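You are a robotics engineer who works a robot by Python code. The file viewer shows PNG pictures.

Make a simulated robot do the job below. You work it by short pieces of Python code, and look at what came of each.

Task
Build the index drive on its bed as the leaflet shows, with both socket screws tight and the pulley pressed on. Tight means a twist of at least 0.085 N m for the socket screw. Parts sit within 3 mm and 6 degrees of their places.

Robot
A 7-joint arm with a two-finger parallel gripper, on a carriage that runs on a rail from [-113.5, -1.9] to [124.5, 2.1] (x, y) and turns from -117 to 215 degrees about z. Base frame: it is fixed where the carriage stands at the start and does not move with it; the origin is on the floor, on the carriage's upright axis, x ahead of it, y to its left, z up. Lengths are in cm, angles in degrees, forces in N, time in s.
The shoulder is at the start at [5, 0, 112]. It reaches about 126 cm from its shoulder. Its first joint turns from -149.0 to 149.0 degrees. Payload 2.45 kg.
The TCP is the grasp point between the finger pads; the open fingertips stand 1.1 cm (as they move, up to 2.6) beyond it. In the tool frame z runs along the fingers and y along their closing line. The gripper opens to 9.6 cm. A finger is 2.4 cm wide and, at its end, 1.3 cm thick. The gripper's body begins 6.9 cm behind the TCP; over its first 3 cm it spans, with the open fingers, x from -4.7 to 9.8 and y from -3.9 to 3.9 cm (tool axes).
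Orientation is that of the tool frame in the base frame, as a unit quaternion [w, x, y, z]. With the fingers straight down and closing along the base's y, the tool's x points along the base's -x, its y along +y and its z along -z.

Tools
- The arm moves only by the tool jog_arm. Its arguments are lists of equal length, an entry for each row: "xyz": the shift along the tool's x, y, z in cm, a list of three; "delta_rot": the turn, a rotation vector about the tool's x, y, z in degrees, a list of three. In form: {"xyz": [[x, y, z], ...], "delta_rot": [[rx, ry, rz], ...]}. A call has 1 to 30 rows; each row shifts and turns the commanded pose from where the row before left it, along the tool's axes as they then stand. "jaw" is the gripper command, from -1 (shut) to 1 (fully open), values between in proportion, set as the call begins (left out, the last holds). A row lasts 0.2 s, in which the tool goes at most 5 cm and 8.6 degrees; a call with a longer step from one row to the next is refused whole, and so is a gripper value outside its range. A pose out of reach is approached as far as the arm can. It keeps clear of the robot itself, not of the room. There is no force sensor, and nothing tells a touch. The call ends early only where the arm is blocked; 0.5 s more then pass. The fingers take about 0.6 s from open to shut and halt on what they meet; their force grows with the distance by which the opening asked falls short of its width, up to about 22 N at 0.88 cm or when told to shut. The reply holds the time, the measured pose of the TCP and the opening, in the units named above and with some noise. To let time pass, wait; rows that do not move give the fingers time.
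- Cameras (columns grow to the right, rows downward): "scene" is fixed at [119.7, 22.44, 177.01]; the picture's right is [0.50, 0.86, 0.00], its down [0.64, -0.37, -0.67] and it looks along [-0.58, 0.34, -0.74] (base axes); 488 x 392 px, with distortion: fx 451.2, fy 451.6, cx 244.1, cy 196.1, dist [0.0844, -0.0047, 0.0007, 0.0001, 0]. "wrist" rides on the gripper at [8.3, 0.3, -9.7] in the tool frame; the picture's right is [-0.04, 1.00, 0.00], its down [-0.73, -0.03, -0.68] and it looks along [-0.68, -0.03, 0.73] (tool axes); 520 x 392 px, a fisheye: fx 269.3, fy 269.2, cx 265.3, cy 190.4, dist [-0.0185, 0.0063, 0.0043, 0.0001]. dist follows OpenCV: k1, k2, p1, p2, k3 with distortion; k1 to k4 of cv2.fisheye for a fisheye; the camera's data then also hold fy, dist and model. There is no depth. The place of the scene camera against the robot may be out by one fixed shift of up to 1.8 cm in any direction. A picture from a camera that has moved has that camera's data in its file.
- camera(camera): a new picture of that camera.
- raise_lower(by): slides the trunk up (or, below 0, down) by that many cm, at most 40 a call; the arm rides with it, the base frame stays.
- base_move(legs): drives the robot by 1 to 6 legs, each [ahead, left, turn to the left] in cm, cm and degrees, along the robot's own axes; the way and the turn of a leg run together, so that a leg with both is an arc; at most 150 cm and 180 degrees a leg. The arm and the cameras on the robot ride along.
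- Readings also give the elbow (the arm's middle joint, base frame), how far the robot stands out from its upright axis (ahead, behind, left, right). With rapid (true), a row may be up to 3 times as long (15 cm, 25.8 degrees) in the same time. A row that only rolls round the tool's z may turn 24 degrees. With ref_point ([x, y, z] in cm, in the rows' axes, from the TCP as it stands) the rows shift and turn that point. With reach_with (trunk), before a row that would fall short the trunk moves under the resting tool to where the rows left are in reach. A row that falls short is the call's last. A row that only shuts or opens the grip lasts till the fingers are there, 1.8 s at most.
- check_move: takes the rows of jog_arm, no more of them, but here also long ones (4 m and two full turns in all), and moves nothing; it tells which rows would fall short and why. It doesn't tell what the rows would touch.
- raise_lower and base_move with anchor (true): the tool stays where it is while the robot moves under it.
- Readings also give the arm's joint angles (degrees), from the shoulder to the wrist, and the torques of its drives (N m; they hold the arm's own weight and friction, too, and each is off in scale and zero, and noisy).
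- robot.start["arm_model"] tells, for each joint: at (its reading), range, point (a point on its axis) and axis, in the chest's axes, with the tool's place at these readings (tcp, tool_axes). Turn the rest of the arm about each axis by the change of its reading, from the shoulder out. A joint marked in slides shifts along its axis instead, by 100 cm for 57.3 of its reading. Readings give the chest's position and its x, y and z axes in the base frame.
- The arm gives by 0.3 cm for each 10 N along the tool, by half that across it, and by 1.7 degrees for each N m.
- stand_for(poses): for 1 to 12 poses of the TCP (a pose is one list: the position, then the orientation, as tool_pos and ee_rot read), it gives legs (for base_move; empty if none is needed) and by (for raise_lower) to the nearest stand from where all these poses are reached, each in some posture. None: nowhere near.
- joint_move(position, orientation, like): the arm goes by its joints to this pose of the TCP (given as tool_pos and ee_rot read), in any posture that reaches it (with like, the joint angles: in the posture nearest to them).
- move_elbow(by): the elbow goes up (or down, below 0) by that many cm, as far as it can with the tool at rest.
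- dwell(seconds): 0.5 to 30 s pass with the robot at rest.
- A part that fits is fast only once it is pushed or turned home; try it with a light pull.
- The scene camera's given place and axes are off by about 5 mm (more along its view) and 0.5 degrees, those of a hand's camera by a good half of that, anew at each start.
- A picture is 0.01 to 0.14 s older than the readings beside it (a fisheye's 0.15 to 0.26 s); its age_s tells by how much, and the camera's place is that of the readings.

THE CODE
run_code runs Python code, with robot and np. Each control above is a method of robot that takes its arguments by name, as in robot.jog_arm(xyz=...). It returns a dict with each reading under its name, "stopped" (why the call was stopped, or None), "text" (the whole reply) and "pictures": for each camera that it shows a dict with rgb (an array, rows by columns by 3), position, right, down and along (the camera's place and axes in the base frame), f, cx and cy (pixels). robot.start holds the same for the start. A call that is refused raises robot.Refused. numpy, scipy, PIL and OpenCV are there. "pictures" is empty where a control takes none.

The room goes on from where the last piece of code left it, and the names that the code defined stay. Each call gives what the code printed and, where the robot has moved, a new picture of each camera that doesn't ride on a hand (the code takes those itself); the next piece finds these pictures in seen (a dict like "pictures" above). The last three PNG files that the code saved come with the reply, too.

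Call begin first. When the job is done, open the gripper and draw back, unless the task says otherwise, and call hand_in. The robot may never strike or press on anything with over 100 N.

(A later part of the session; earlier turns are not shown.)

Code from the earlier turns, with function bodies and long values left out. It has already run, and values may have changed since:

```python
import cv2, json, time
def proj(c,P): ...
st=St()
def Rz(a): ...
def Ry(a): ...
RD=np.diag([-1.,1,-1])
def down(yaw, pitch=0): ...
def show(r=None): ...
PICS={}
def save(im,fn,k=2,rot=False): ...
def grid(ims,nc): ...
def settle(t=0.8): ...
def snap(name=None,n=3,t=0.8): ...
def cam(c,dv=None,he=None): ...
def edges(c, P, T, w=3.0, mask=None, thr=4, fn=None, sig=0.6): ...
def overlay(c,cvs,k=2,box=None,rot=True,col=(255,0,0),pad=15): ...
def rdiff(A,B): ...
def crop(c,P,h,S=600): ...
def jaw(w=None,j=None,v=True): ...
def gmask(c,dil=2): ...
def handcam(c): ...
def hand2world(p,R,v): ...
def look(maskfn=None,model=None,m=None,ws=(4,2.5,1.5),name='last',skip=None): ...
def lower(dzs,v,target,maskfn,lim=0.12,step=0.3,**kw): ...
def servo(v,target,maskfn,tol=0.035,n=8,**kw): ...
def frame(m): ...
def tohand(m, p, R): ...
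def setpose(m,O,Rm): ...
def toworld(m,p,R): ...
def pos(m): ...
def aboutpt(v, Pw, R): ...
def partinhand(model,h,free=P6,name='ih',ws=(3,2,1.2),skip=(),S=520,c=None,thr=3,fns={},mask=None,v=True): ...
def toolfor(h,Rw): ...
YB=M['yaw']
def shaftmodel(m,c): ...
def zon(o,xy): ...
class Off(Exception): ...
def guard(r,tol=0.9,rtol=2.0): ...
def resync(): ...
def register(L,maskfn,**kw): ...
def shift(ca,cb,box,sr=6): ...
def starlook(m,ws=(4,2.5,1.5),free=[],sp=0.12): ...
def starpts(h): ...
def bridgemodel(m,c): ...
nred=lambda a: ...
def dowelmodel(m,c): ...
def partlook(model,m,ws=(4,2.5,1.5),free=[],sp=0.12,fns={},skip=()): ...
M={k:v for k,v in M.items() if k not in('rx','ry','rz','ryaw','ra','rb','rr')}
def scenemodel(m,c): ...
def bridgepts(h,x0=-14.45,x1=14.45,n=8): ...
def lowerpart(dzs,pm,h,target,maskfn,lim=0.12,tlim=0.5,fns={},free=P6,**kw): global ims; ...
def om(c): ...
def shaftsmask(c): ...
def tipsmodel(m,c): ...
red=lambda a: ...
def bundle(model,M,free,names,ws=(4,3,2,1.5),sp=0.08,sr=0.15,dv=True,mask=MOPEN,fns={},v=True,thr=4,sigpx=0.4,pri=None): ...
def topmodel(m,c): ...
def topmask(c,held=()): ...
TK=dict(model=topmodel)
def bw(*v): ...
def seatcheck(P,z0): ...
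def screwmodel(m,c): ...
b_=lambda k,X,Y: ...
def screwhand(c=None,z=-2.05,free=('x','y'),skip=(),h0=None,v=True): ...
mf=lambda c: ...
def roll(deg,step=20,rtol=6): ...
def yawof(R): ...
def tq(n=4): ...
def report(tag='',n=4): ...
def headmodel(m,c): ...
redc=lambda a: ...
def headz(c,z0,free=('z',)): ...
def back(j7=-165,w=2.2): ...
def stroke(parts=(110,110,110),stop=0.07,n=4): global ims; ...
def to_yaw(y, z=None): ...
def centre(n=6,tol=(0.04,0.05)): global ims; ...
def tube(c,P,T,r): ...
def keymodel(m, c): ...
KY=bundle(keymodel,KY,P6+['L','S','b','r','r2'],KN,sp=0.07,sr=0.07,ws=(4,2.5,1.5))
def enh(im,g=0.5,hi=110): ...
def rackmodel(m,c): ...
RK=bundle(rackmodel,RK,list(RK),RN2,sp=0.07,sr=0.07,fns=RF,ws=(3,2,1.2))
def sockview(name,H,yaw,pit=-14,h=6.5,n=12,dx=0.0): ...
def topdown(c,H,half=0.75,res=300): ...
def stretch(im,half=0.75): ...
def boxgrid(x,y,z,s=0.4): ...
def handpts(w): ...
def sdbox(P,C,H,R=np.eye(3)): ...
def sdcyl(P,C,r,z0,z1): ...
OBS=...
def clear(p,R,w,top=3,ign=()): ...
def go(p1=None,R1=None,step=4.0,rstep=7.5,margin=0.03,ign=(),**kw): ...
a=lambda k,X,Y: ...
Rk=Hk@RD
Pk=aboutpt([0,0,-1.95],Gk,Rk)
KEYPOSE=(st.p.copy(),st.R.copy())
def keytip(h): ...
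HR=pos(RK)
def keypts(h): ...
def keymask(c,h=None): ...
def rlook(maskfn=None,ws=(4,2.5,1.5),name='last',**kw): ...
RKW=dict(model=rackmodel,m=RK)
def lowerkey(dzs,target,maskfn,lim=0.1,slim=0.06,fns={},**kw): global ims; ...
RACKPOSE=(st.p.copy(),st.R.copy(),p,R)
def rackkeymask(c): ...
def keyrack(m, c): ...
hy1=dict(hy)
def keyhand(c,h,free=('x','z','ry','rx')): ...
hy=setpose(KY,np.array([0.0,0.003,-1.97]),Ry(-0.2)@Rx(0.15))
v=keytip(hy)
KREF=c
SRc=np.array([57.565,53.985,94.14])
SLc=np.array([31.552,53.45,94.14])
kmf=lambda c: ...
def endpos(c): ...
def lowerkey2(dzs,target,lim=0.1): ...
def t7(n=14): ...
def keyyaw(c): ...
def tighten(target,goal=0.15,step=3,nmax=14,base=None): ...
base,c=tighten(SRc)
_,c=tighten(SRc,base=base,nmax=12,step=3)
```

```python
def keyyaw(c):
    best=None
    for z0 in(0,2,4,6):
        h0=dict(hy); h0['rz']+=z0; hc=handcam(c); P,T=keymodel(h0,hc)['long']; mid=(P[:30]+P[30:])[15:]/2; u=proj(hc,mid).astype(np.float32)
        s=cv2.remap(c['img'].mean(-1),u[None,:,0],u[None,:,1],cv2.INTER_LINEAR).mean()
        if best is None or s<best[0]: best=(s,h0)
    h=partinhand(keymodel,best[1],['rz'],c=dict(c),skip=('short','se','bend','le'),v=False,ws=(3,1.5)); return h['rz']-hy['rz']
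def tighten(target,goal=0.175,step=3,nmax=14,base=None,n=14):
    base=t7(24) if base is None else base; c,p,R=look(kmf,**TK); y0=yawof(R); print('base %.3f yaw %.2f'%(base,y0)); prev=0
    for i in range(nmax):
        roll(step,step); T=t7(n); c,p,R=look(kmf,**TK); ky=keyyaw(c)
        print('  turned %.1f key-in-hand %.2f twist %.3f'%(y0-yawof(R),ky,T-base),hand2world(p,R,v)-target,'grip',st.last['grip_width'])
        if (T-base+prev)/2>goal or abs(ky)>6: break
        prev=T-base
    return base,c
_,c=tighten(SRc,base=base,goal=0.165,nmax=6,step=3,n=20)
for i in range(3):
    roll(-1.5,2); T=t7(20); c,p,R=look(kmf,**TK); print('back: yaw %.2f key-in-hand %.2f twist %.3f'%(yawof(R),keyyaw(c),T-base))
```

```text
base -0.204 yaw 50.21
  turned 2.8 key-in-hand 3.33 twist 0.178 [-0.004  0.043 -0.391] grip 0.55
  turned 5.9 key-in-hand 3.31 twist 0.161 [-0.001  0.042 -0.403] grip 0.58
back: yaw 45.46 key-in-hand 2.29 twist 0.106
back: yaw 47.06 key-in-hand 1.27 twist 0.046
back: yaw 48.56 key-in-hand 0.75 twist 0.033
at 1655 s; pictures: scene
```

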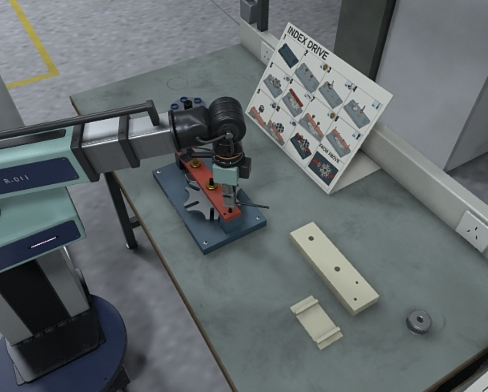

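```python
roll(-1.5,2); go(st.p+[0,0,0.9],step=0.3); go(st.p+[0,0,2.5],step=1.5)
go([st.p[0],st.p[1],104]); go([44,62,104],down(58)); ims=[]; c=snap('kh2'); print(endpos(c),endpos(KREF)); h_=keyhand(c,hy,('x','ry','rx','rz')); print(keytip(h_))
hc=handcam(c); ut=proj(hc,v); print(shift(KREF,c,(ut[0]-7,ut[1]-3,ut[0]+7,ut[1]+8)))
save(grid([ims[0],overlay(hc,keymodel(hy,hc),600,(ut[0],ut[1]+8,22)),overlay(handcam(KREF),keymodel(hy,hc),600,(ut[0],ut[1]+8,22))],3),'a.png',0.85)
```

```text
0.29414136334807855 -0.5421143732882436
x=-0.032(0.025) ry=-0.321(0.214) rx=0.103(0.185) rz=0.624(0.060)
    59 med|e| 0.15 
[-0.013  0.009 -5.277]
(array([-0.125,  0.   ]), 0.987)
at 1660 s; pictures: scene, a.png
```

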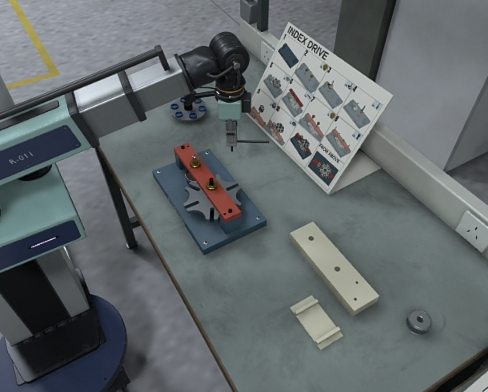

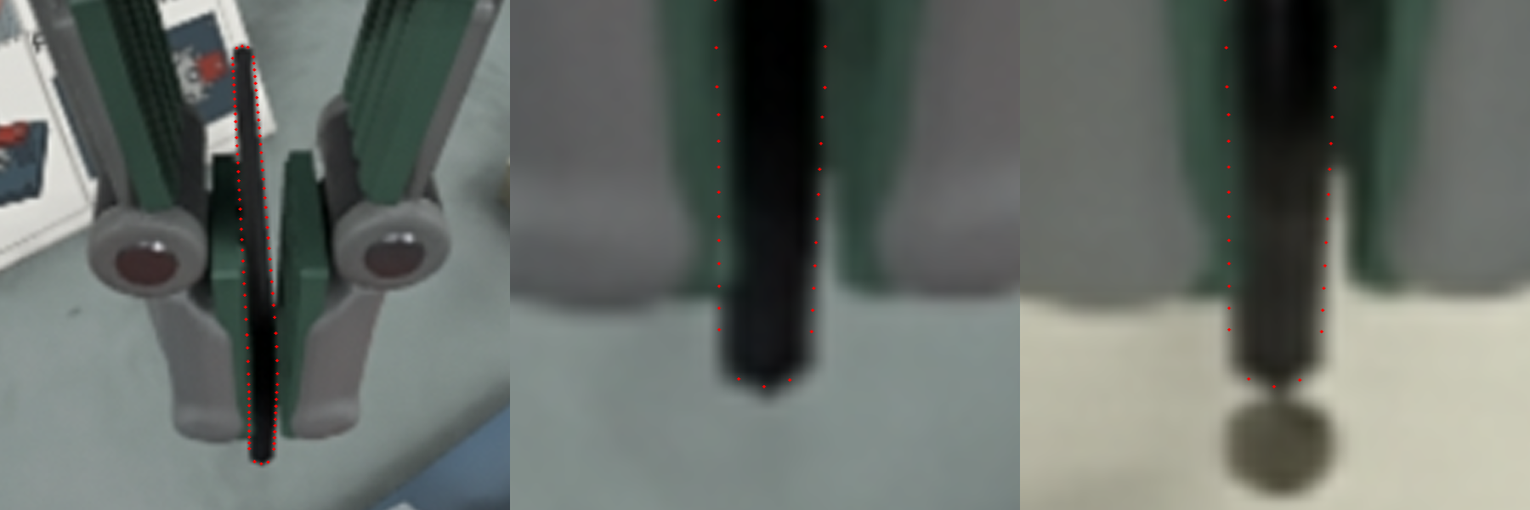

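```python
hy['rz']+=0.5
R1=toolfor(hy,Rz(118)); go(aboutpt(v,SLc+[0,0,4.5],R1),R1); go(aboutpt(v,SLc+[0,0,1.0],R1),step=1.5)
c,p,R=servo(v,SLc+[0,0,0.22],kmf,tol=0.022,n=14,**TK); print(st.sd,yawof(R))
save(overlay(c,topmodel(M,cam(c)),2),'a.png',1)
if np.hypot(*(hand2world(p,R,v)-SLc)[:2])<0.04:
    c,p,R=lowerkey2([0.15,0.1,0.1,0.1,0.1,0.1,0.1,0.1],SLc,lim=0.12)
save(enh(crop(c,SLc+[0,0,0.3],25,600),0.7,200),'b.png',1)
```

```text
servo err [ 0.03  -0.126  0.63 ] tilt [-0.14 -0.33]
  servo err [-0.    -0.021  0.012] tilt [-0.15 -0.36]
[0.014 0.013 0.019 0.048 0.054 0.041] 117.34369849643247
end px 0.04 ref -0.38
  down 0.15 [-0.007 -0.018  0.116] lag 0.029 end px 0.14 T2 17.9
  down 0.10 [ 0.    -0.019  0.019] lag 0.032 end px 0.16 T2 18.0
  down 0.10 [-0.01  -0.013 -0.068] lag 0.044 end px 0.17 T2 18.1
  down 0.10 [-0.023  0.034 -0.117] lag 0.095 end px 0.20 T2 17.4
  down 0.10 [ 0.005  0.035 -0.277] lag 0.035 end px 0.31 T2 17.2
  down 0.10 [-0.009  0.05  -0.373] lag 0.039 end px 0.33 T2 17.4
  down 0.10 [-0.01   0.047 -0.372] lag 0.140 end px 0.28 T2 16.3
  contact
at 1676 s; pictures: scene, a.png, b.png
```

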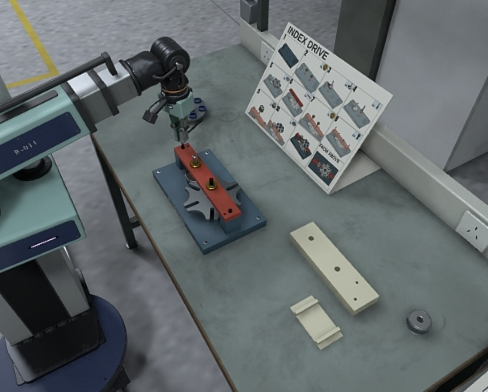

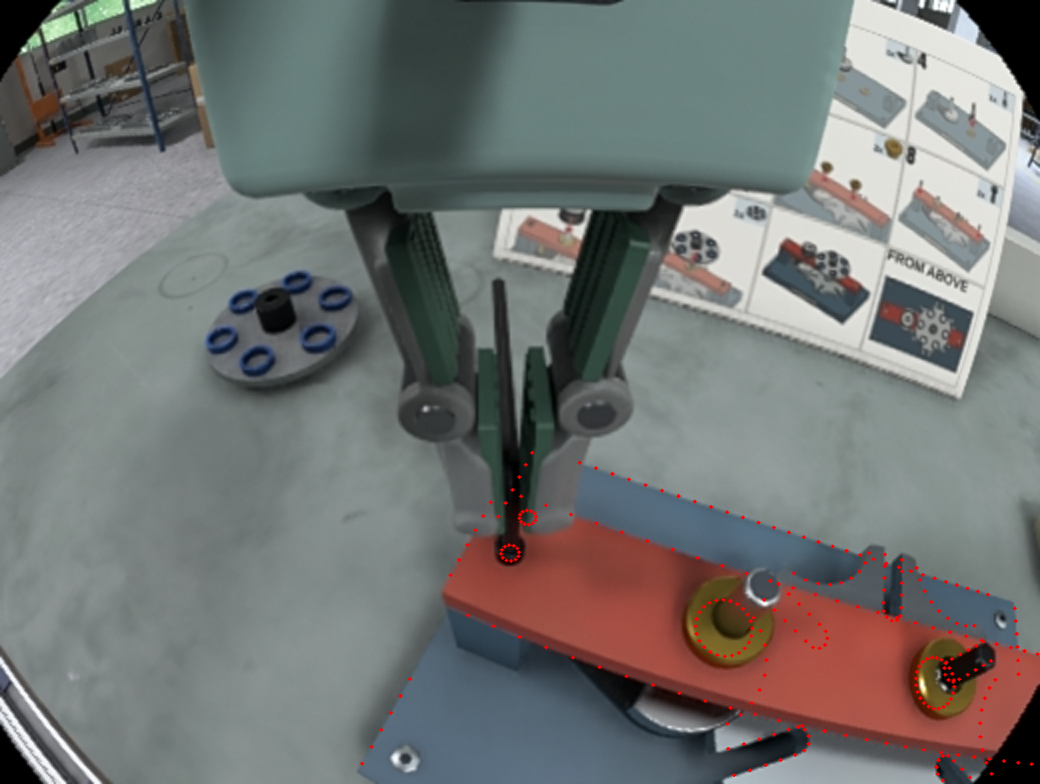

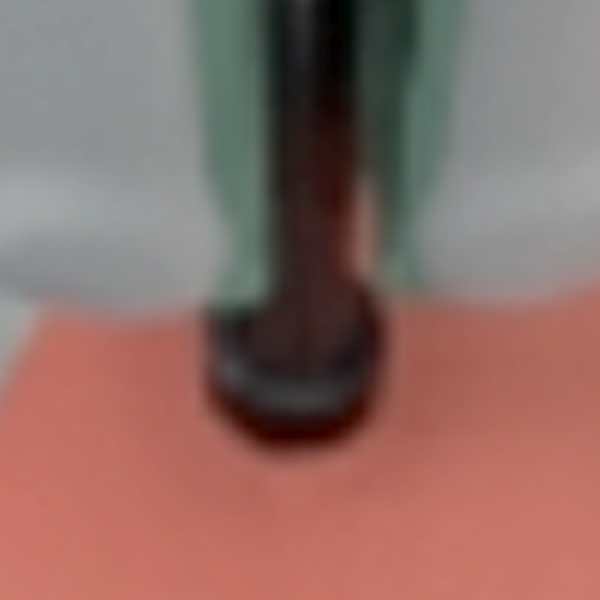

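```python
baseL,c=tighten(SLc,goal=0.12,step=6,nmax=11,n=10)
_,c=tighten(SLc,goal=0.162,step=3,nmax=8,n=18,base=baseL)
```

```text
base -0.204 yaw 117.29
  turned 5.5 key-in-hand 0.11 twist 0.035 [-0.022  0.027 -0.367] grip 0.53
  turned 11.5 key-in-hand 0.74 twist 0.056 [-0.024  0.009 -0.361] grip 0.53
  turned 17.5 key-in-hand 0.98 twist 0.066 [-0.02   0.012 -0.363] grip 0.53
  turned 23.7 key-in-hand 1.22 twist 0.070 [-0.032  0.009 -0.356] grip 0.51
  turned 29.6 key-in-hand 1.40 twist 0.093 [-0.011  0.025 -0.374] grip 0.53
  turned 35.5 key-in-hand 1.58 twist 0.134 [ 0.003  0.033 -0.379] grip 0.58
  turned 41.5 key-in-hand 1.66 twist 0.125 [-0.027  0.03  -0.387] grip 0.58
base -0.204 yaw 75.82
  turned 3.0 key-in-hand 1.69 twist 0.125 [ 0.002  0.031 -0.402] grip 0.58
  turned 5.9 key-in-hand 2.09 twist 0.130 [-0.018  0.03  -0.388] grip 0.58
  turned 9.0 key-in-hand 2.53 twist 0.149 [-0.015  0.042 -0.432] grip 0.57
  turned 11.7 key-in-hand 1.98 twist 0.150 [-0.007  0.031 -0.429] grip 0.57
  turned 15.0 key-in-hand 2.30 twist 0.146 [-0.001  0.046 -0.416] grip 0.56
  turned 18.2 key-in-hand 1.98 twist 0.130 [ 0.008  0.04  -0.44 ] grip 0.56
  turned 21.0 key-in-hand 2.60 twist 0.166 [ 0.031  0.04  -0.419] grip 0.56
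  turned 23.9 key-in-hand 2.40 twist 0.168 [ 0.006  0.052 -0.435] grip 0.57
at 1820 s; pictures: scene
```

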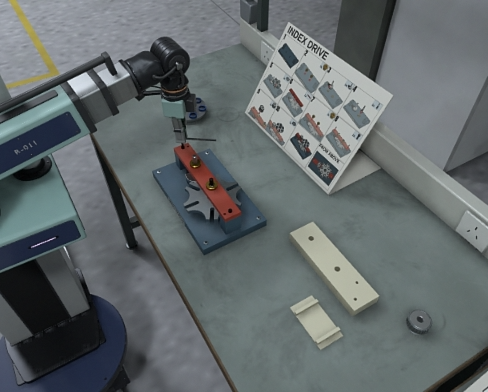

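```python
for i in range(3):
    roll(-1.7,2); T=t7(12); c,p,R=look(kmf,**TK); print('back: yaw %.2f key-in-hand %.2f twist %.3f'%(yawof(R),keyyaw(c),T-baseL))
go(st.p+[0,0,0.9],step=0.3); go(st.p+[0,0,2.5],step=1.5); go([st.p[0],st.p[1],104.5])
R1=toolfor(hy,Rz(YB)); go([70,64,104.5],down(20)); go(aboutpt(v,HR+[0,0,6],R1),R1); go(aboutpt(v,HR+[0,0,1.6],R1),step=1.5)
ims=[]; c=snap('kh3'); print(endpos(c)); h_=keyhand(c,hy,('x','ry','rx','rz')); print(keytip(h_)); print(shift(KREF,c,(ut[0]-7,ut[1]-3,ut[0]+7,ut[1]+8)))
c,p,R=servo(v,HR+[0,0,0.22],keymask,tol=0.022,n=14,**RKW)
cv=rackmodel(RK,cam(c)); save(overlay(c,cv,2),'a.png',1)
```

```text
back: yaw 53.32 key-in-hand 1.30 twist 0.050
back: yaw 54.88 key-in-hand 0.48 twist 0.036
back: yaw 56.64 key-in-hand 0.32 twist 0.007
-0.8215139508122393
x=-0.027(0.025) ry=-0.849(0.228) rx=0.314(0.196) rz=0.673(0.048)
    59 med|e| 0.10 
[ 0.022  0.021 -5.276]
(array([0.125, 0.25 ]), 0.994)
  servo err [ 0.124 -0.044  1.315] tilt [-0.3  -0.11]
  servo err [ 0.07  -0.012 -0.011] tilt [-0.32 -0.1 ]
  servo err [-0.009  0.049  0.075] tilt [-0.4  -0.06]
  servo err [-0.043 -0.011  0.022] tilt [-0.28 -0.05]
  servo err [-0.088 -0.065  0.008] tilt [-0.36 -0.05]
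  servo err [ 0.037 -0.015 -0.024] tilt [-0.39 -0.01]
  servo err [ 0.052 -0.017  0.015] tilt [-0.39 -0.  ]
  servo err [ 0.041 -0.014  0.015] tilt [-0.39 -0.01]
  servo err [ 0.049 -0.018  0.001] tilt [-0.39 -0.01]
  servo err [-0.04   0.036 -0.001] tilt [-0.4  0. ]
  servo err [-0.019  0.027 -0.012] tilt [-0.4  0. ]
  servo err [ 0.009  0.012 -0.015] tilt [-0.4  0. ]
at 1867 s; pictures: scene, a.png
```

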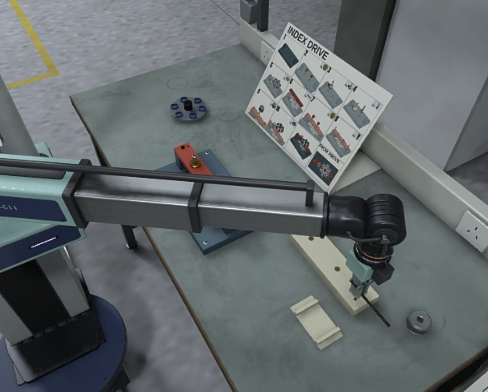

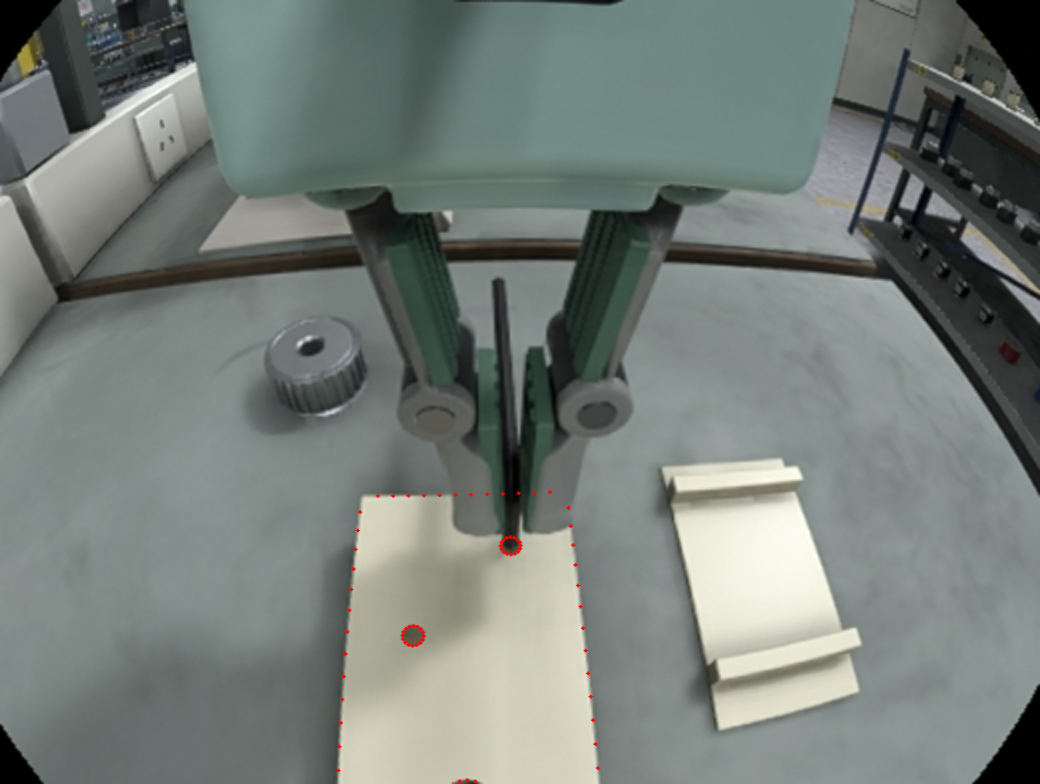

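```python
c,p,R=lower([0.2,0.12,0.15,0.3,0.5,0.5,0.5,0.3],v,HR,keymask,lim=0.12,**RKW); print(endpos(c))
if hand2world(p,R,v)[2]-HR[2]<-2.0:
    jaw(0.9); jaw(1.7); go(st.p+[0,0,4],step=1.5); jaw(6); KN2=[]
    KR2=setpose(KY,HR+[0,0,0.75],Rz(YB)@Ry(2))
    for i,(pp,yaw,pit) in enumerate([((89,68,93),10,0),((93,66,93),90,10)]):
        go([pp[0],pp[1],95],down(yaw,pit)); go(pp); c,p,R=rlook(rackkeymask,name='kr%d'%i); c['mask']=gmask(c); c['skip']=('short','se'); KN2.append('kr%d'%i)
    KP=dict(yaw=YB,droop=2,roll=0,dx=0.06,dy=0,h=0.75); KP=bundle(keyrack,KP,['yaw','droop','dx','dy','h'],KN2,dv=False,ws=(6,4,2,1.2))
    save(grid([overlay(k,keyrack(KP,cam(k)),520,'auto') for k in KN2],2),'a.png',1)
```

```text
down 0.20 pt [-0.005  0.005  0.031] lag 0.024 tilt [-0.39 -0.08] tq 28.87 grip 0.52
  down 0.12 pt [ 0.004  0.011 -0.085] lag 0.028 tilt [-0.4  -0.06] tq 29.28 grip 0.52
  down 0.15 pt [ 0.013  0.001 -0.282] lag -0.019 tilt [-0.41 -0.03] tq 28.78 grip 0.52
  down 0.30 pt [ 0.007  0.001 -0.578] lag -0.014 tilt [-0.37 -0.07] tq 28.69 grip 0.52
  down 0.50 pt [ 0.014 -0.    -1.106] lag -0.043 tilt [-0.37  0.08] tq 28.66 grip 0.52
  down 0.50 pt [ 0.01  -0.009 -1.599] lag -0.035 tilt [-0.39  0.01] tq 28.5 grip 0.52
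  down 0.50 pt [ 0.013 -0.011 -2.011] lag 0.052 tilt [-0.33 -0.05] tq 28.59 grip 0.52
  down 0.30 pt [ 0.017 -0.01  -2.316] lag 0.048 tilt [-0.34 -0.  ] tq 28.62 grip 0.52
-0.4077620729742081
grip 1.01 
grip 1.69 
grip 5.95 
yaw=1.232(0.085) droop=1.609(0.221) dx=0.117(0.037) dy=-0.013(0.007) h=0.738(0.021)
   kr0 73 med|e| 0.14 
   kr1 49 med|e| 0.20
at 1889 s; pictures: scene, a.png
```

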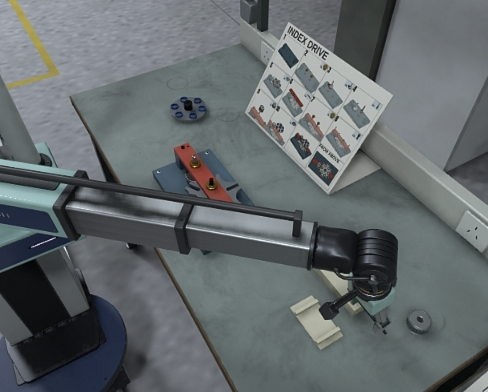

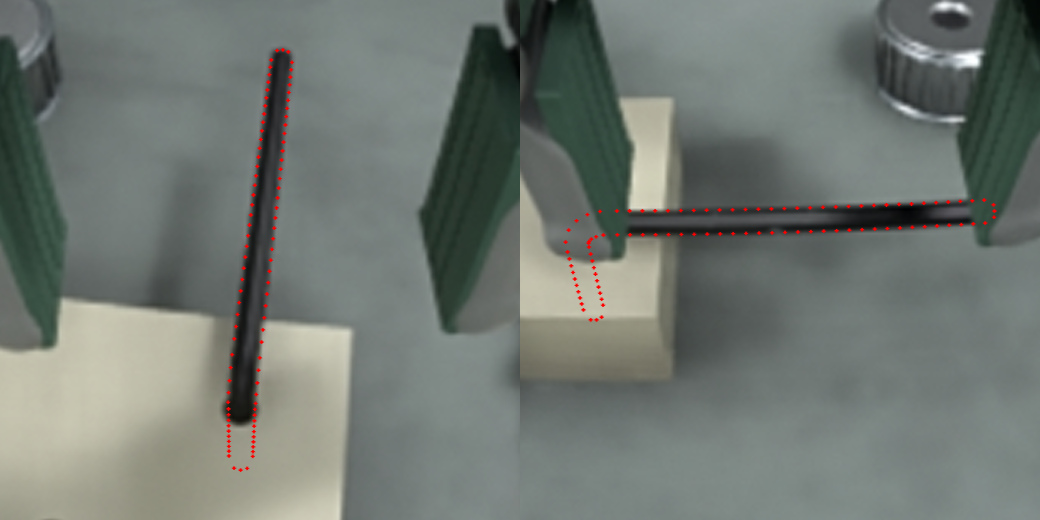

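```python
import inspect
def pm(m): return {k:(round(float(v),3) if np.isscalar(v) else v) for k,v in m.items()}
print(st.p, st.R)
for n in ['KP','KY','hy1','hy','KR2','DIAL']:
    v=globals()[n]; print(n, pm(v) if isinstance(v,dict) else v)
for n in ['HR','RACKPOSE','KEYPOSE','Pk','Rk','Hk']: print(n,globals()[n])
print(list(OBS)); print(list(PICS))
```

```text
[93. 66. 93.] [[-0.    -1.     0.   ]
 [-0.985  0.     0.174]
 [-0.174  0.    -0.985]]
KP {'yaw': 1.232, 'droop': 1.609, 'roll': 0.0, 'dx': 0.117, 'dy': -0.013, 'h': 0.738}
KY {'L': 9.119, 'S': 3.307, 'b': 0.797, 'r': 0.255, 'r2': 0.248, 'x': 92.234, 'y': 57.35, 'z': 86.63, 'rx': 71.675, 'ry': 0.132, 'rz': -179.468}
hy1 {'L': 9.119, 'S': 3.307, 'b': 0.797, 'r': 0.255, 'r2': 0.248, 'x': -4.315, 'y': 0.01, 'z': -1.94, 'rx': -60.3, 'ry': -0.157, 'rz': -0.253}
hy {'L': 9.119, 'S': 3.307, 'b': 0.797, 'r': 0.255, 'r2': 0.248, 'x': 0.0, 'y': 0.003, 'z': -1.97, 'rx': 0.15, 'ry': -0.2, 'rz': 0.5}
KR2 {'L': 9.119, 'S': 3.307, 'b': 0.797, 'r': 0.255, 'r2': 0.248, 'x': 88.298, 'y': 67.93, 'z': 88.338, 'rx': -0.039, 'ry': 2.0, 'rz': 1.111}
DIAL {'x': 7.523, 'y': 65.628, 'z': 88.489, 'rx': 0.0, 'ry': 0.0, 'rz': 53.8, 'af': 1.045, 'rh': 1.395, 'R': 6.025, 'hh': 2.183, 't': -0.017, 'd': 4.517, 'ro': 1.259, 'ri': 0.937, 'hc': 1.587}
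HR [88.298 67.93  87.588]
RACKPOSE (array([92.717, 66.448, 89.444]), array([[-1.   , -0.01 , -0.023],
       [-0.025,  0.495,  0.868],
       [ 0.002,  0.869, -0.495]]), array([92.656, 66.332, 89.475]), array([[-1.   , -0.01 , -0.02 ],
       [-0.022,  0.496,  0.868],
       [ 0.001,  0.868, -0.496]]))
KEYPOSE (array([88.045, 56.935, 88.43 ]), array([[ 1.   ,  0.006,  0.006],
       [ 0.004, -0.979,  0.202],
       [ 0.007, -0.202, -0.979]]))
Pk [87.922 56.937 88.509]
Rk [[ 1.     0.006  0.006]
 [ 0.004 -0.979  0.202]
 [ 0.007 -0.202 -0.979]]
Hk [[-1.     0.006 -0.006]
 [-0.004 -0.979 -0.202]
 [-0.007 -0.202  0.979]]
['bench', 'bed', 'bridge', 'star', 'disc', 'shA', 'shB', 'buA', 'buB', 'scR', 'scL', 'rack', 'tray', 'rail1', 'rail2', 'pulley', 'dial', 'leaflet']
['leaf0', 'pan00', 'pan10', 'pan20', 'pan30', 'pan31', 'pan21', 'pan11', 'pan01', 'pan02', 'pan12', 'pan22', 'pan32', 'ov0', 'bed0', 'bed1', 'bed2', 'bed3', 'bed4', 'bed5', 'bed6', 'bed7', 'bed8', 'bed9', 'reg0', 'reg1', 'reg2', 'reg3', 'cr0', 'cr1', 'cr2', 'cr3', 'b4', 'pul', 'key', 'key2', 'b1', 'b2', 'jaw9.6', 'jaw6', 'jaw4', 'jaw2.8', 'jaw1', 'jaw0', 'b2a', 'b2b', 'b2c', 'g', 'bh1', 'i0', 'last', 'b3a', 'b3b', 'b1a', 'b1b', 'cr4', 'cr5', 'cr6', 'ck0', 'ck1', 'ih', 'ck2', 'st0', 'st1', 'st2', 'di0', 'di1', 'di2', 'sh0', 'sh1', 'sh2', 'sh3', 'sh4', 'as0', 'as1', 'as2', 'as3', 'br0', 'br1', 'br2', 'br3', 'br4', 'br5', 'bs0', 'bs1', 'tb0', 'tb1', 'tb2', 'tb3', 's1a', 's1b', 's1c', 's2a', 's2b', 's2c', 'k0', 'k1', 'k2', 'k3', 'r0', 'r1', 'r2', 'rh', 'soR', 'soL', 'soL0', 'soL1', 'chk', 'kr0', 'kr1', 'kr2', 'kh', 'kh2', 'kh3']
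at 1889 s; pictures: none, as the robot has not moved
```

```python
KR2=setpose(KY,HR+[KP['dx'],KP['dy'],KP['h']],Rz(KP['yaw'])@Ry(KP['droop']))
print(pm(KR2))
c=snap('last'); 
save(overlay(c,keymodel(KR2,cam(c)),2),'a.png',1)
save(robot.camera(camera='scene')['pictures']['scene'],'b.png',2)
Rg=toolfor(hy1,frame(KR2)); pg=pos(KR2)-(Rg@RD)@pos(hy1); print(pg,Rg)
for w in (1.6,0.5): print(clear(pg,Rg,w,5))
show()
```

```text
{'L': 9.119, 'S': 3.307, 'b': 0.797, 'r': 0.255, 'r2': 0.248, 'x': 88.415, 'y': 67.917, 'z': 88.326, 'rx': -0.035, 'ry': 1.609, 'rz': 1.232}
[92.801 66.345 89.147] [[-0.999  0.013 -0.039]
 [-0.027  0.496  0.868]
 [ 0.03   0.868 -0.495]]
[('bench', 1.11), ('rack', 1.17), ('rail2', 1.78), ('tray', 2.7), ('rail1', 3.11)]
[('rack', 1.18), ('bench', 1.59), ('rail2', 2.22), ('rail1', 3.11), ('tray', 3.14)]
t 1889.8 pos [93.34 65.89 92.86] err [ 0.34 -0.11 -0.14] rerr [ 0.14 -0.09  0.07] grip 5.95 J [-46.8, 91.5, 11.1, 11.1, 6.8, -84.1, -43.4]  
at 1890 s; pictures: scene, a.png, b.png
```

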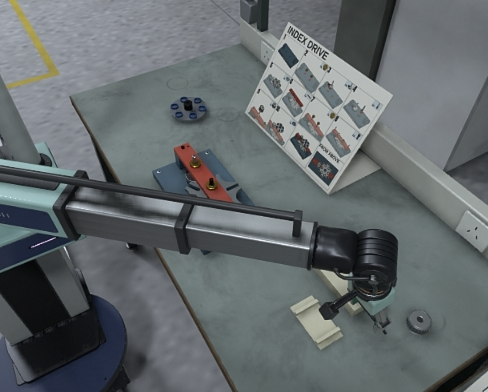

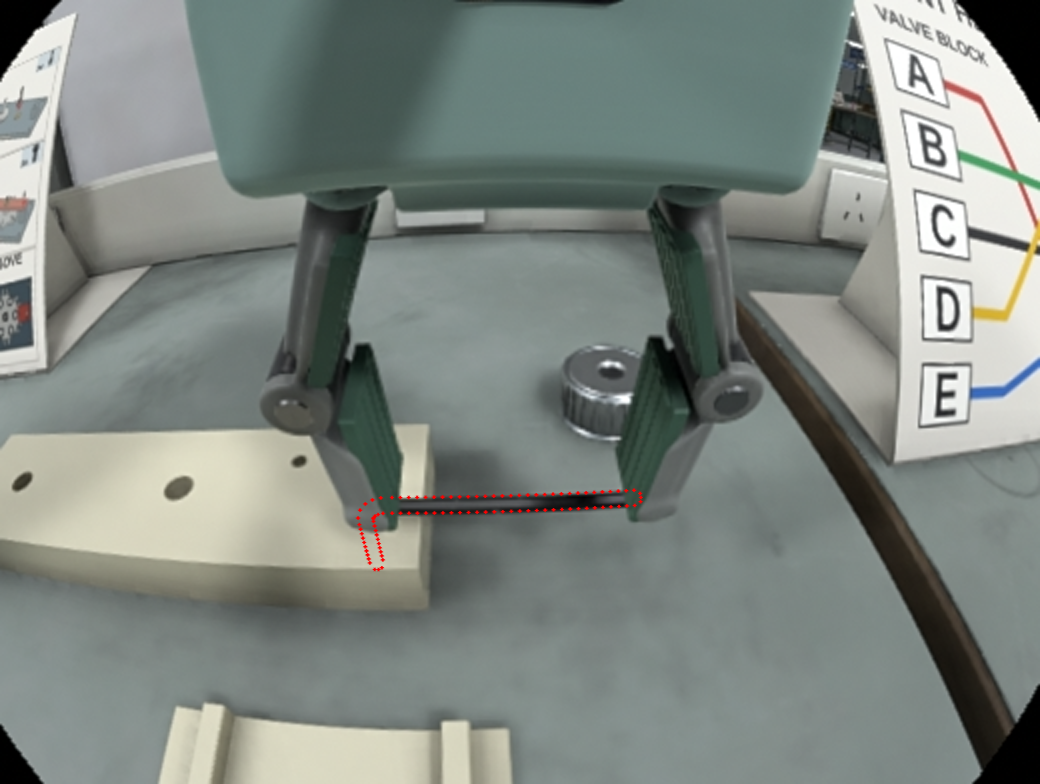

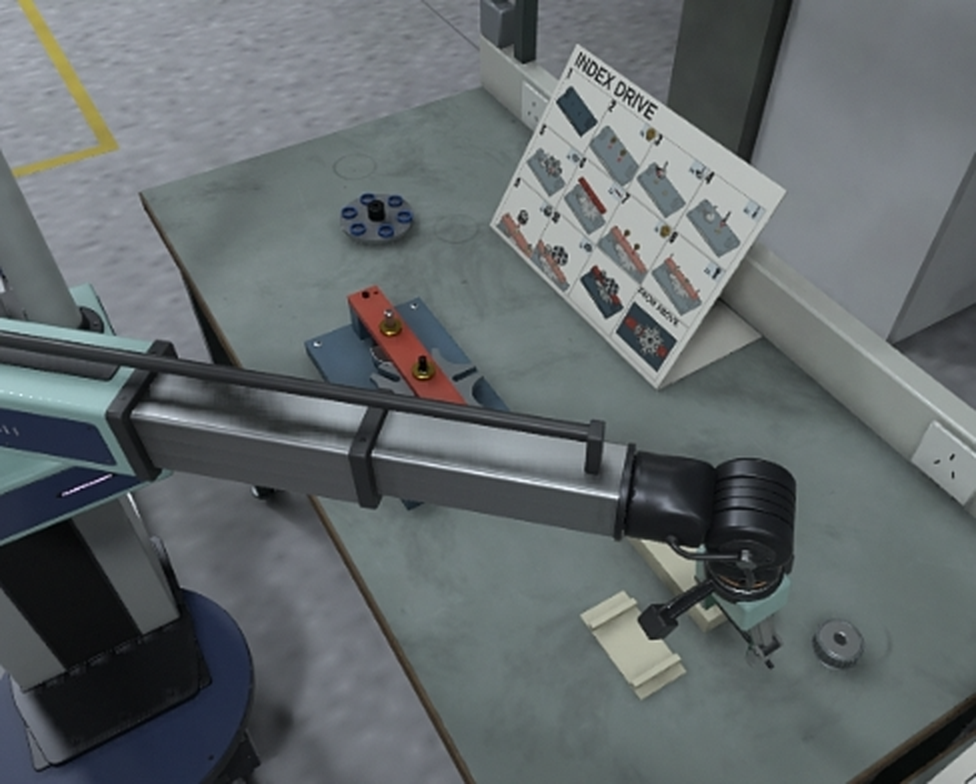

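```python
OBS['keyrack']=lambda P:np.min(np.linalg.norm(P[:,None,:]-(pos(KR2)+np.linspace(0,9.1,20)[:,None]*frame(KR2)[:,0])[None],axis=2),1)-0.3
go([93,64,100],v=False); go(None,down(0),v=False); jaw(1.8)
offk=RACKPOSE[0]-RACKPOSE[2]
pa=pg+offk-Rg[:,2]*4
go(pa+[0,0,6],Rg,v=False); go(pa,step=2); 
c,p,R=rlook(rackkeymask); print(p-st.p,rdiff(R,st.R))
save(overlay(c,{**keymodel(KR2,cam(c)),**rackmodel(RK,cam(c))},2),'a.png',1)
```

```text
grip 1.81 
[ 0.171  0.026 -0.156] [ 0.046 -0.13  -0.109]
at 1900 s; pictures: scene, a.png
```

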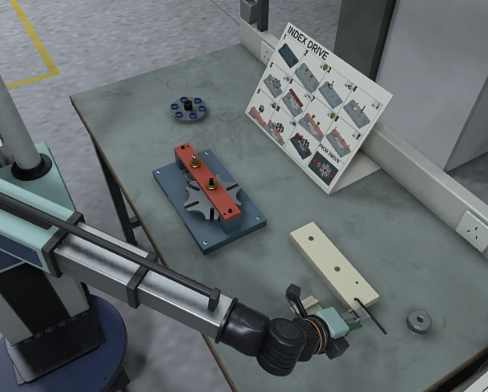

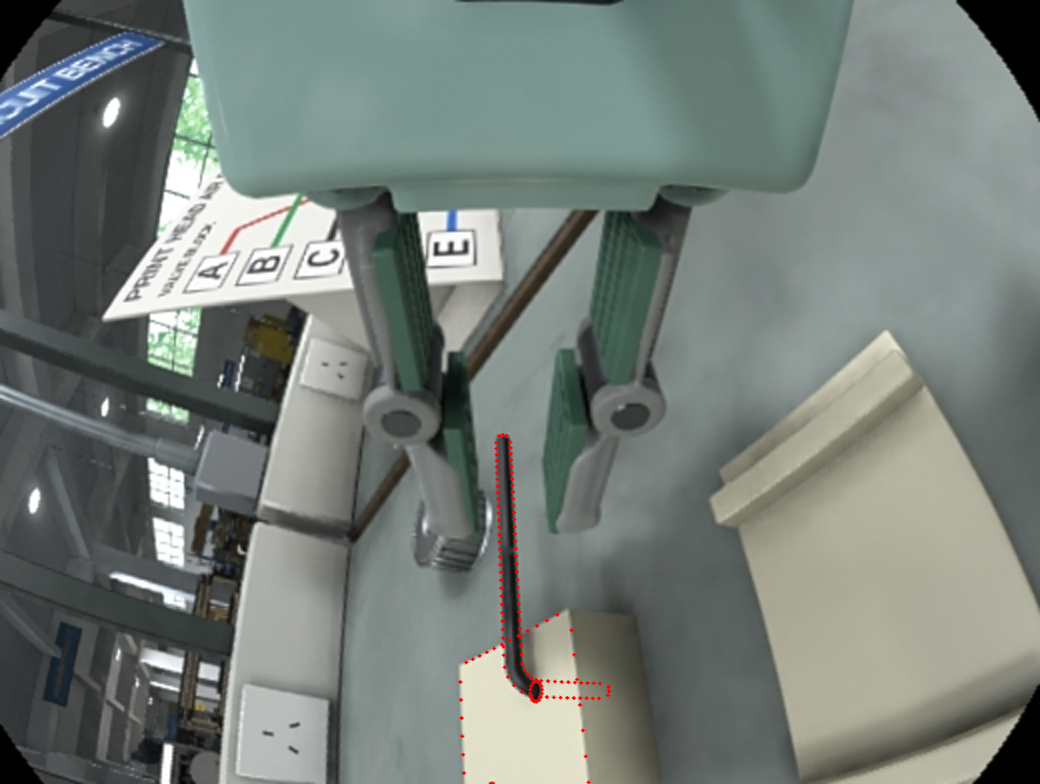

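```python
off=p-st.p
go(pg-off-Rg[:,2]*2.0,step=1.5,ign=('keyrack',)); c,p,R=rlook(rackkeymask); off=p-st.p; print(off,rdiff(R,st.R))
go(pg-off,step=1.0,ign=('keyrack',)); c,p,R=rlook(rackkeymask); print(p-pg,rdiff(R,Rg)); print('key in hand',pm(tohand(KR2,p,R)))
ims=[overlay(c,{**keymodel(KR2,cam(c)),**rackmodel(RK,cam(c))},2)]
save(ims[0],'a.png',1)
```

```text
[ 0.15  -0.058 -0.053] [-0.067 -0.147 -0.173]
[ 0.009  0.013 -0.054] [-0.034 -0.025 -0.039]
key in hand {'L': 9.119, 'S': 3.307, 'b': 0.797, 'r': 0.255, 'r2': 0.248, 'x': -4.328, 'y': 0.051, 'z': -1.898, 'rx': -60.267, 'ry': -0.128, 'rz': -0.227}
at 1903 s; pictures: scene, a.png
```

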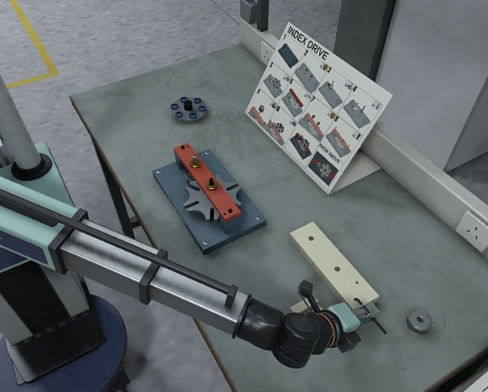

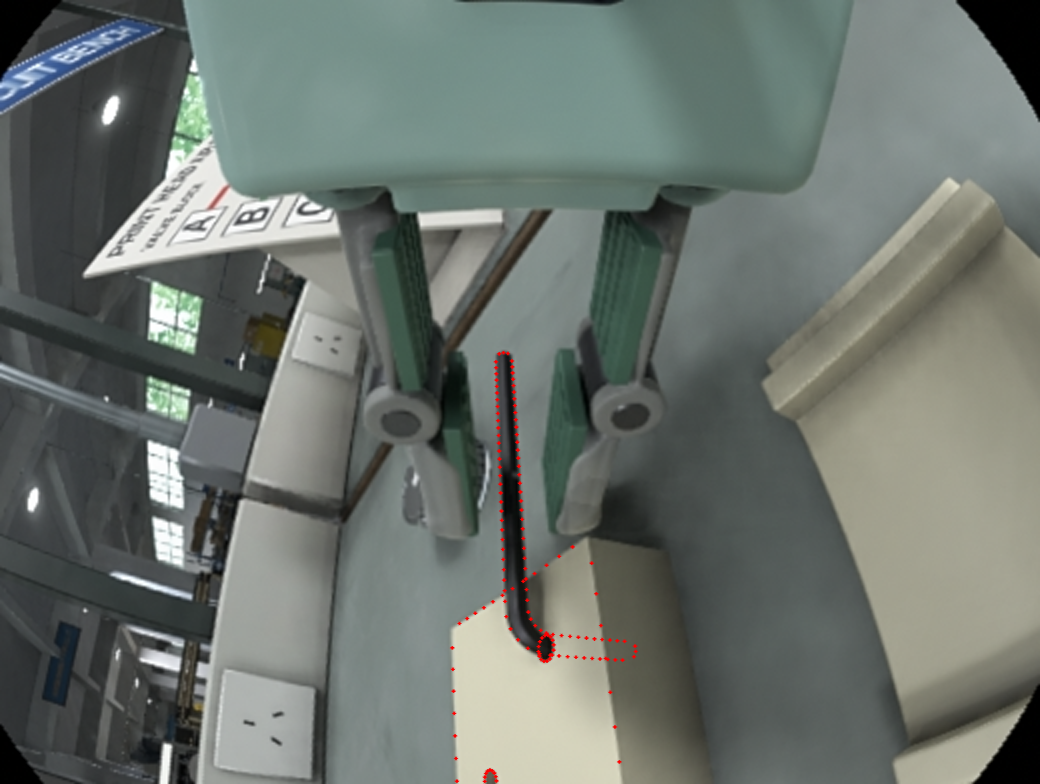

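```python
jaw(0.9); jaw(j=-1)
del OBS['keyrack']
ax=frame(KR2)[:,2]
go(st.p+ax*1.0,step=0.5); c=snap('last'); ims=[overlay(c,{},2)]; show()
go(st.p+ax*2.5,step=0.7); go(st.p+[0,0,3],step=1.5); show()
hy=partinhand(keymodel,hy1,free=['x','y','z','rx','ry','rz'],ws=(3,2,1.2)); print(pm(hy))
save(ims[0],'a.png',1); save(ims[1],'b.png',1)
```

```text
grip 0.78 
grip 0.52 
t 1906.9 pos [92.95 66.41 90.16] err [ 0.27   0.006 -0.04 ] rerr [-0.03 -0.09 -0.07] grip 0.52 J [-38.9, 81.5, 8.5, 8.5, 59.3, -54.2, 13.5]  
t 1909.3 pos [92.89 66.49 95.52] err [ 0.14   0.084 -0.179] rerr [-0.03 -0.09 -0.07] grip 0.52 J [-38.8, 85.6, 8.4, 8.4, 56.9, -56.4, 17.7]  
x=-4.427(0.013) y=0.027(0.008) z=-1.802(0.061) rx=-59.539(0.429) ry=-0.308(0.246) rz=-0.053(0.190)
    62 med|e| 0.11 
{'L': 9.119, 'S': 3.307, 'b': 0.797, 'r': 0.255, 'r2': 0.248, 'x': -4.427, 'y': 0.027, 'z': -1.802, 'rx': -59.539, 'ry': -0.308, 'rz': -0.053}
at 1910 s; pictures: scene, a.png, b.png
```

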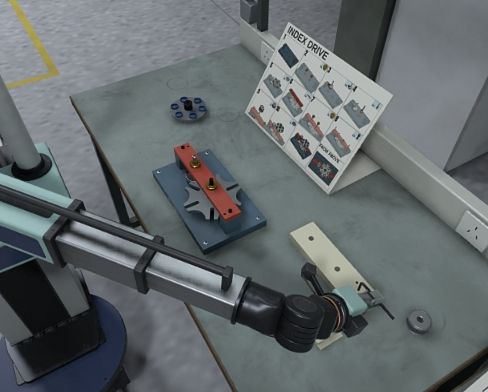

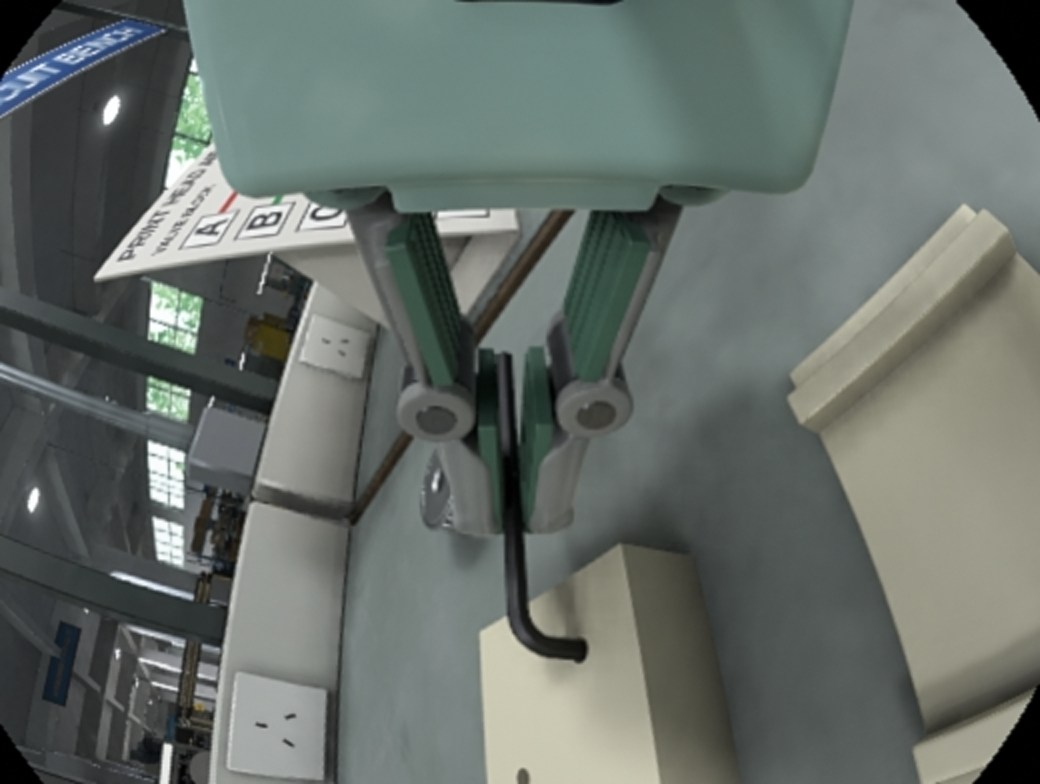

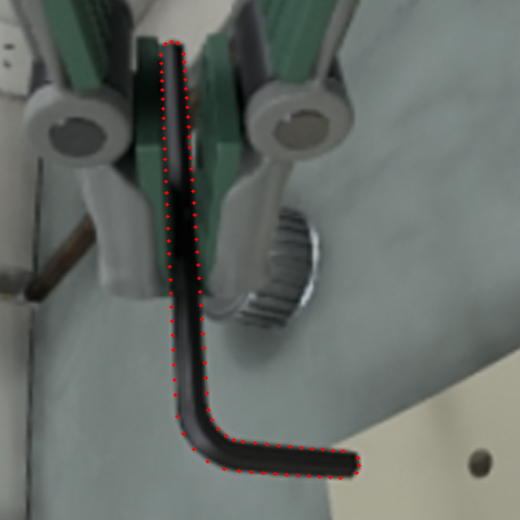

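```python
go([90,60,100],v=False); go(None,down(0),v=False); go(None,down(75),v=False); go(None,down(150),v=False)
Rp=KEYPOSE[1]
go(KEYPOSE[0]+[0,0,8],Rp,v=False); go(KEYPOSE[0]+[0,0,2.5],step=2); show()
c=snap('last'); save(overlay(c,keymodel(KY,cam(c)),2),'a.png',1)
ims=[]; hy=partinhand(keymodel,hy1,free=['x','y','z','rx','ry','rz'],ws=(3,2,1.2),c=c); save(ims[0],'b.png',1)
print(pm(tohand(KY,Pk,Rk)))
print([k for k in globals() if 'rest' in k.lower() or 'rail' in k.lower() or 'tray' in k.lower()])
```

```text
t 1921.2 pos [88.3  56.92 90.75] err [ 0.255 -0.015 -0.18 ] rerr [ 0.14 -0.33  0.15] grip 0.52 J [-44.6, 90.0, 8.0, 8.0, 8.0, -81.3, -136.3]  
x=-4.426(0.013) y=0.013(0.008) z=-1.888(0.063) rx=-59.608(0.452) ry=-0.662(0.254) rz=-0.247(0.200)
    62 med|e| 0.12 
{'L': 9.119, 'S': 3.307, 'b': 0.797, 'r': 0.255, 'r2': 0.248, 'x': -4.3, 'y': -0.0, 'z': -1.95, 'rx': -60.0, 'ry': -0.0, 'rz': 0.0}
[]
at 1922 s; pictures: scene, a.png, b.png
```

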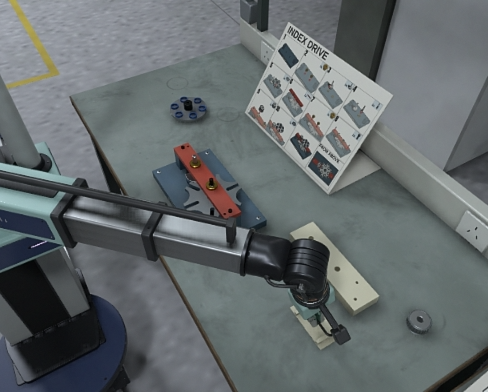

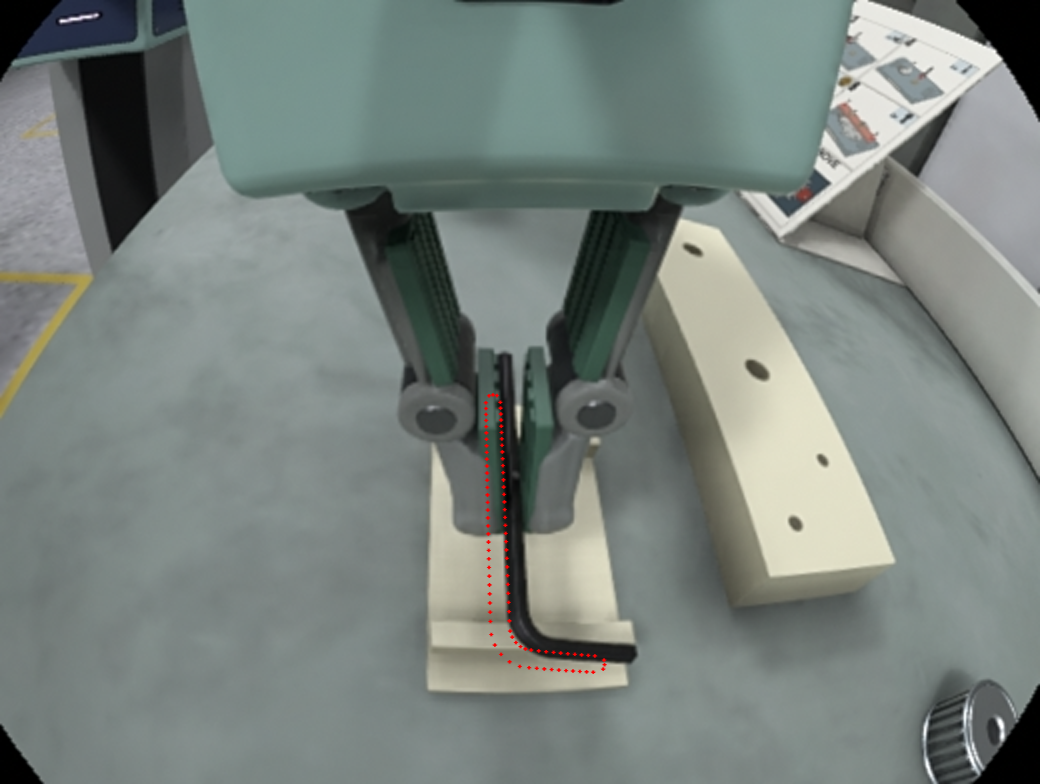

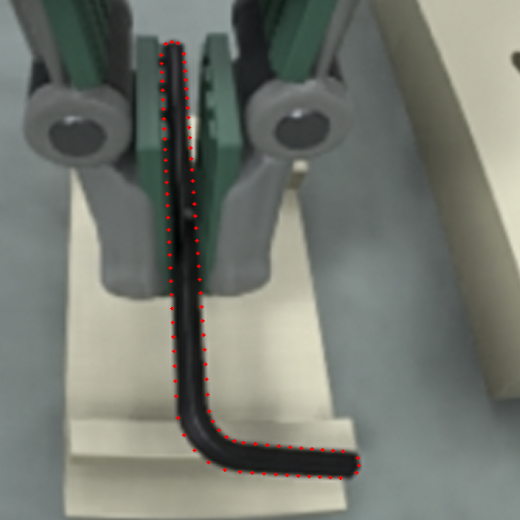

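```python
pt=pos(KY)-(Rk@RD)@pos(hy); print(pt)
c,p,R=rlook(keymask); off=p-st.p; print(off,rdiff(R,st.R))
go(pt-off+[0,0,0.6],step=1); c,p,R=rlook(keymask); off=p-st.p; print(off, pm(toworld(hy,p,R)))
go(pt-off+[0,0,0.1],step=0.3); c,p,R=rlook(keymask); off=p-st.p; print(off, pm(toworld(hy,p,R)))
ims=[]; h=partinhand(keymodel,hy,free=['x','y','z','rx','ry','rz'],ws=(3,2,1.2),c=c)
save(overlay(c,{**keymodel(KY,cam(c)),**rackmodel(RK,cam(c))},2),'a.png',1)
```

```text
[87.797 56.962 88.451]
[ 0.157 -0.051 -0.134] [ 0.145 -0.287  0.068]
[ 0.137 -0.071 -0.113] {'L': 9.119, 'S': 3.307, 'b': 0.797, 'r': 0.255, 'r2': 0.248, 'x': 92.222, 'y': 57.335, 'z': 87.273, 'rx': 71.378, 'ry': 0.767, 'rz': -179.403}
[ 0.123 -0.129 -0.085] {'L': 9.119, 'S': 3.307, 'b': 0.797, 'r': 0.255, 'r2': 0.248, 'x': 92.231, 'y': 57.294, 'z': 86.785, 'rx': 71.337, 'ry': 0.708, 'rz': -179.395}
x=-4.427(0.014) y=0.016(0.008) z=-1.842(0.064) rx=-59.528(0.461) ry=-0.431(0.255) rz=-0.130(0.200)
    58 med|e| 0.11
at 1925 s; pictures: scene, a.png
```

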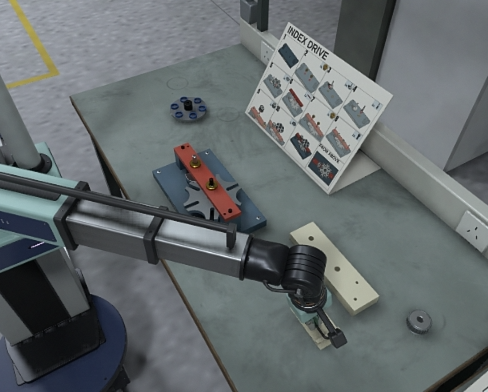

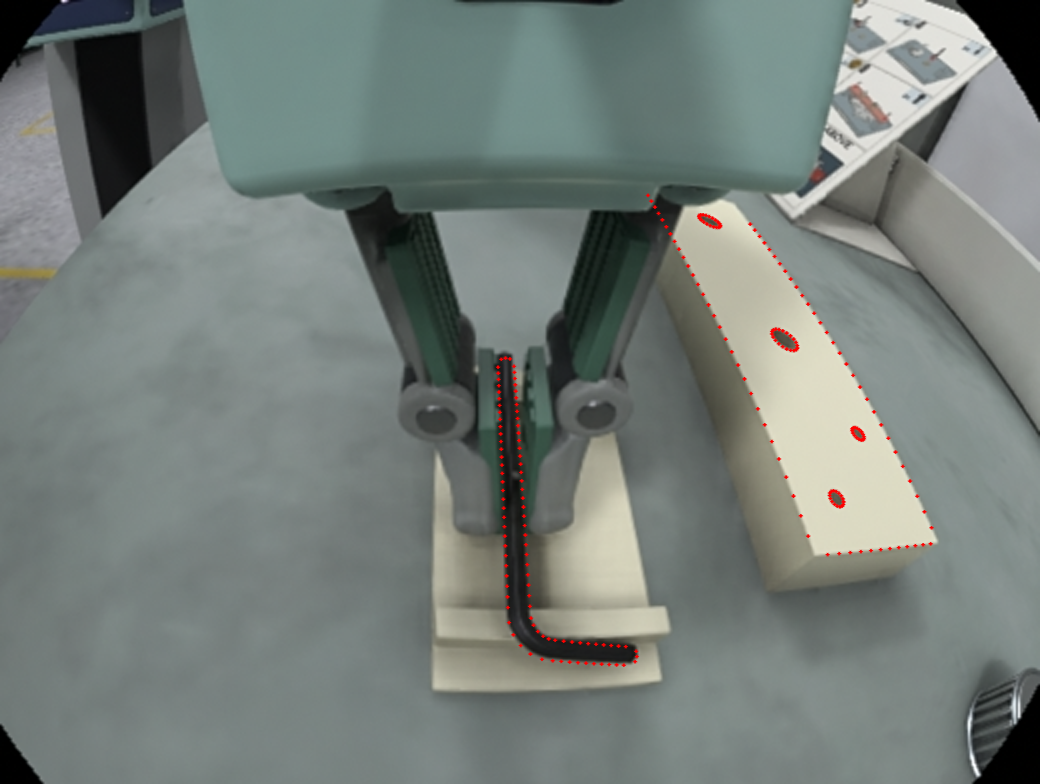

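```python
go(st.p+[0,0.04,-0.2],step=0.2); c,p,R=rlook(keymask); print(p-st.p, pm(toworld(hy,p,R)))
jaw(1.0); jaw(1.6)
c=snap('last'); ims=[overlay(c,keymodel(KY,cam(c)),2)]
go(st.p-st.R[:,2]*4,step=1.5); jaw(5); go(st.p+[0,0,3]); c=snap('last'); ims.append(overlay(c,keymodel(KY,cam(c)),2))
save(ims[0],'a.png',1); save(ims[1],'b.png',1)
```

```text
[ 0.211 -0.061 -0.072] {'L': 9.119, 'S': 3.307, 'b': 0.797, 'r': 0.255, 'r2': 0.248, 'x': 92.321, 'y': 57.411, 'z': 86.604, 'rx': 71.36, 'ry': 0.808, 'rz': -179.231}
grip 1.0 
grip 1.58 
grip 4.98
at 1934 s; pictures: scene, a.png, b.png
```

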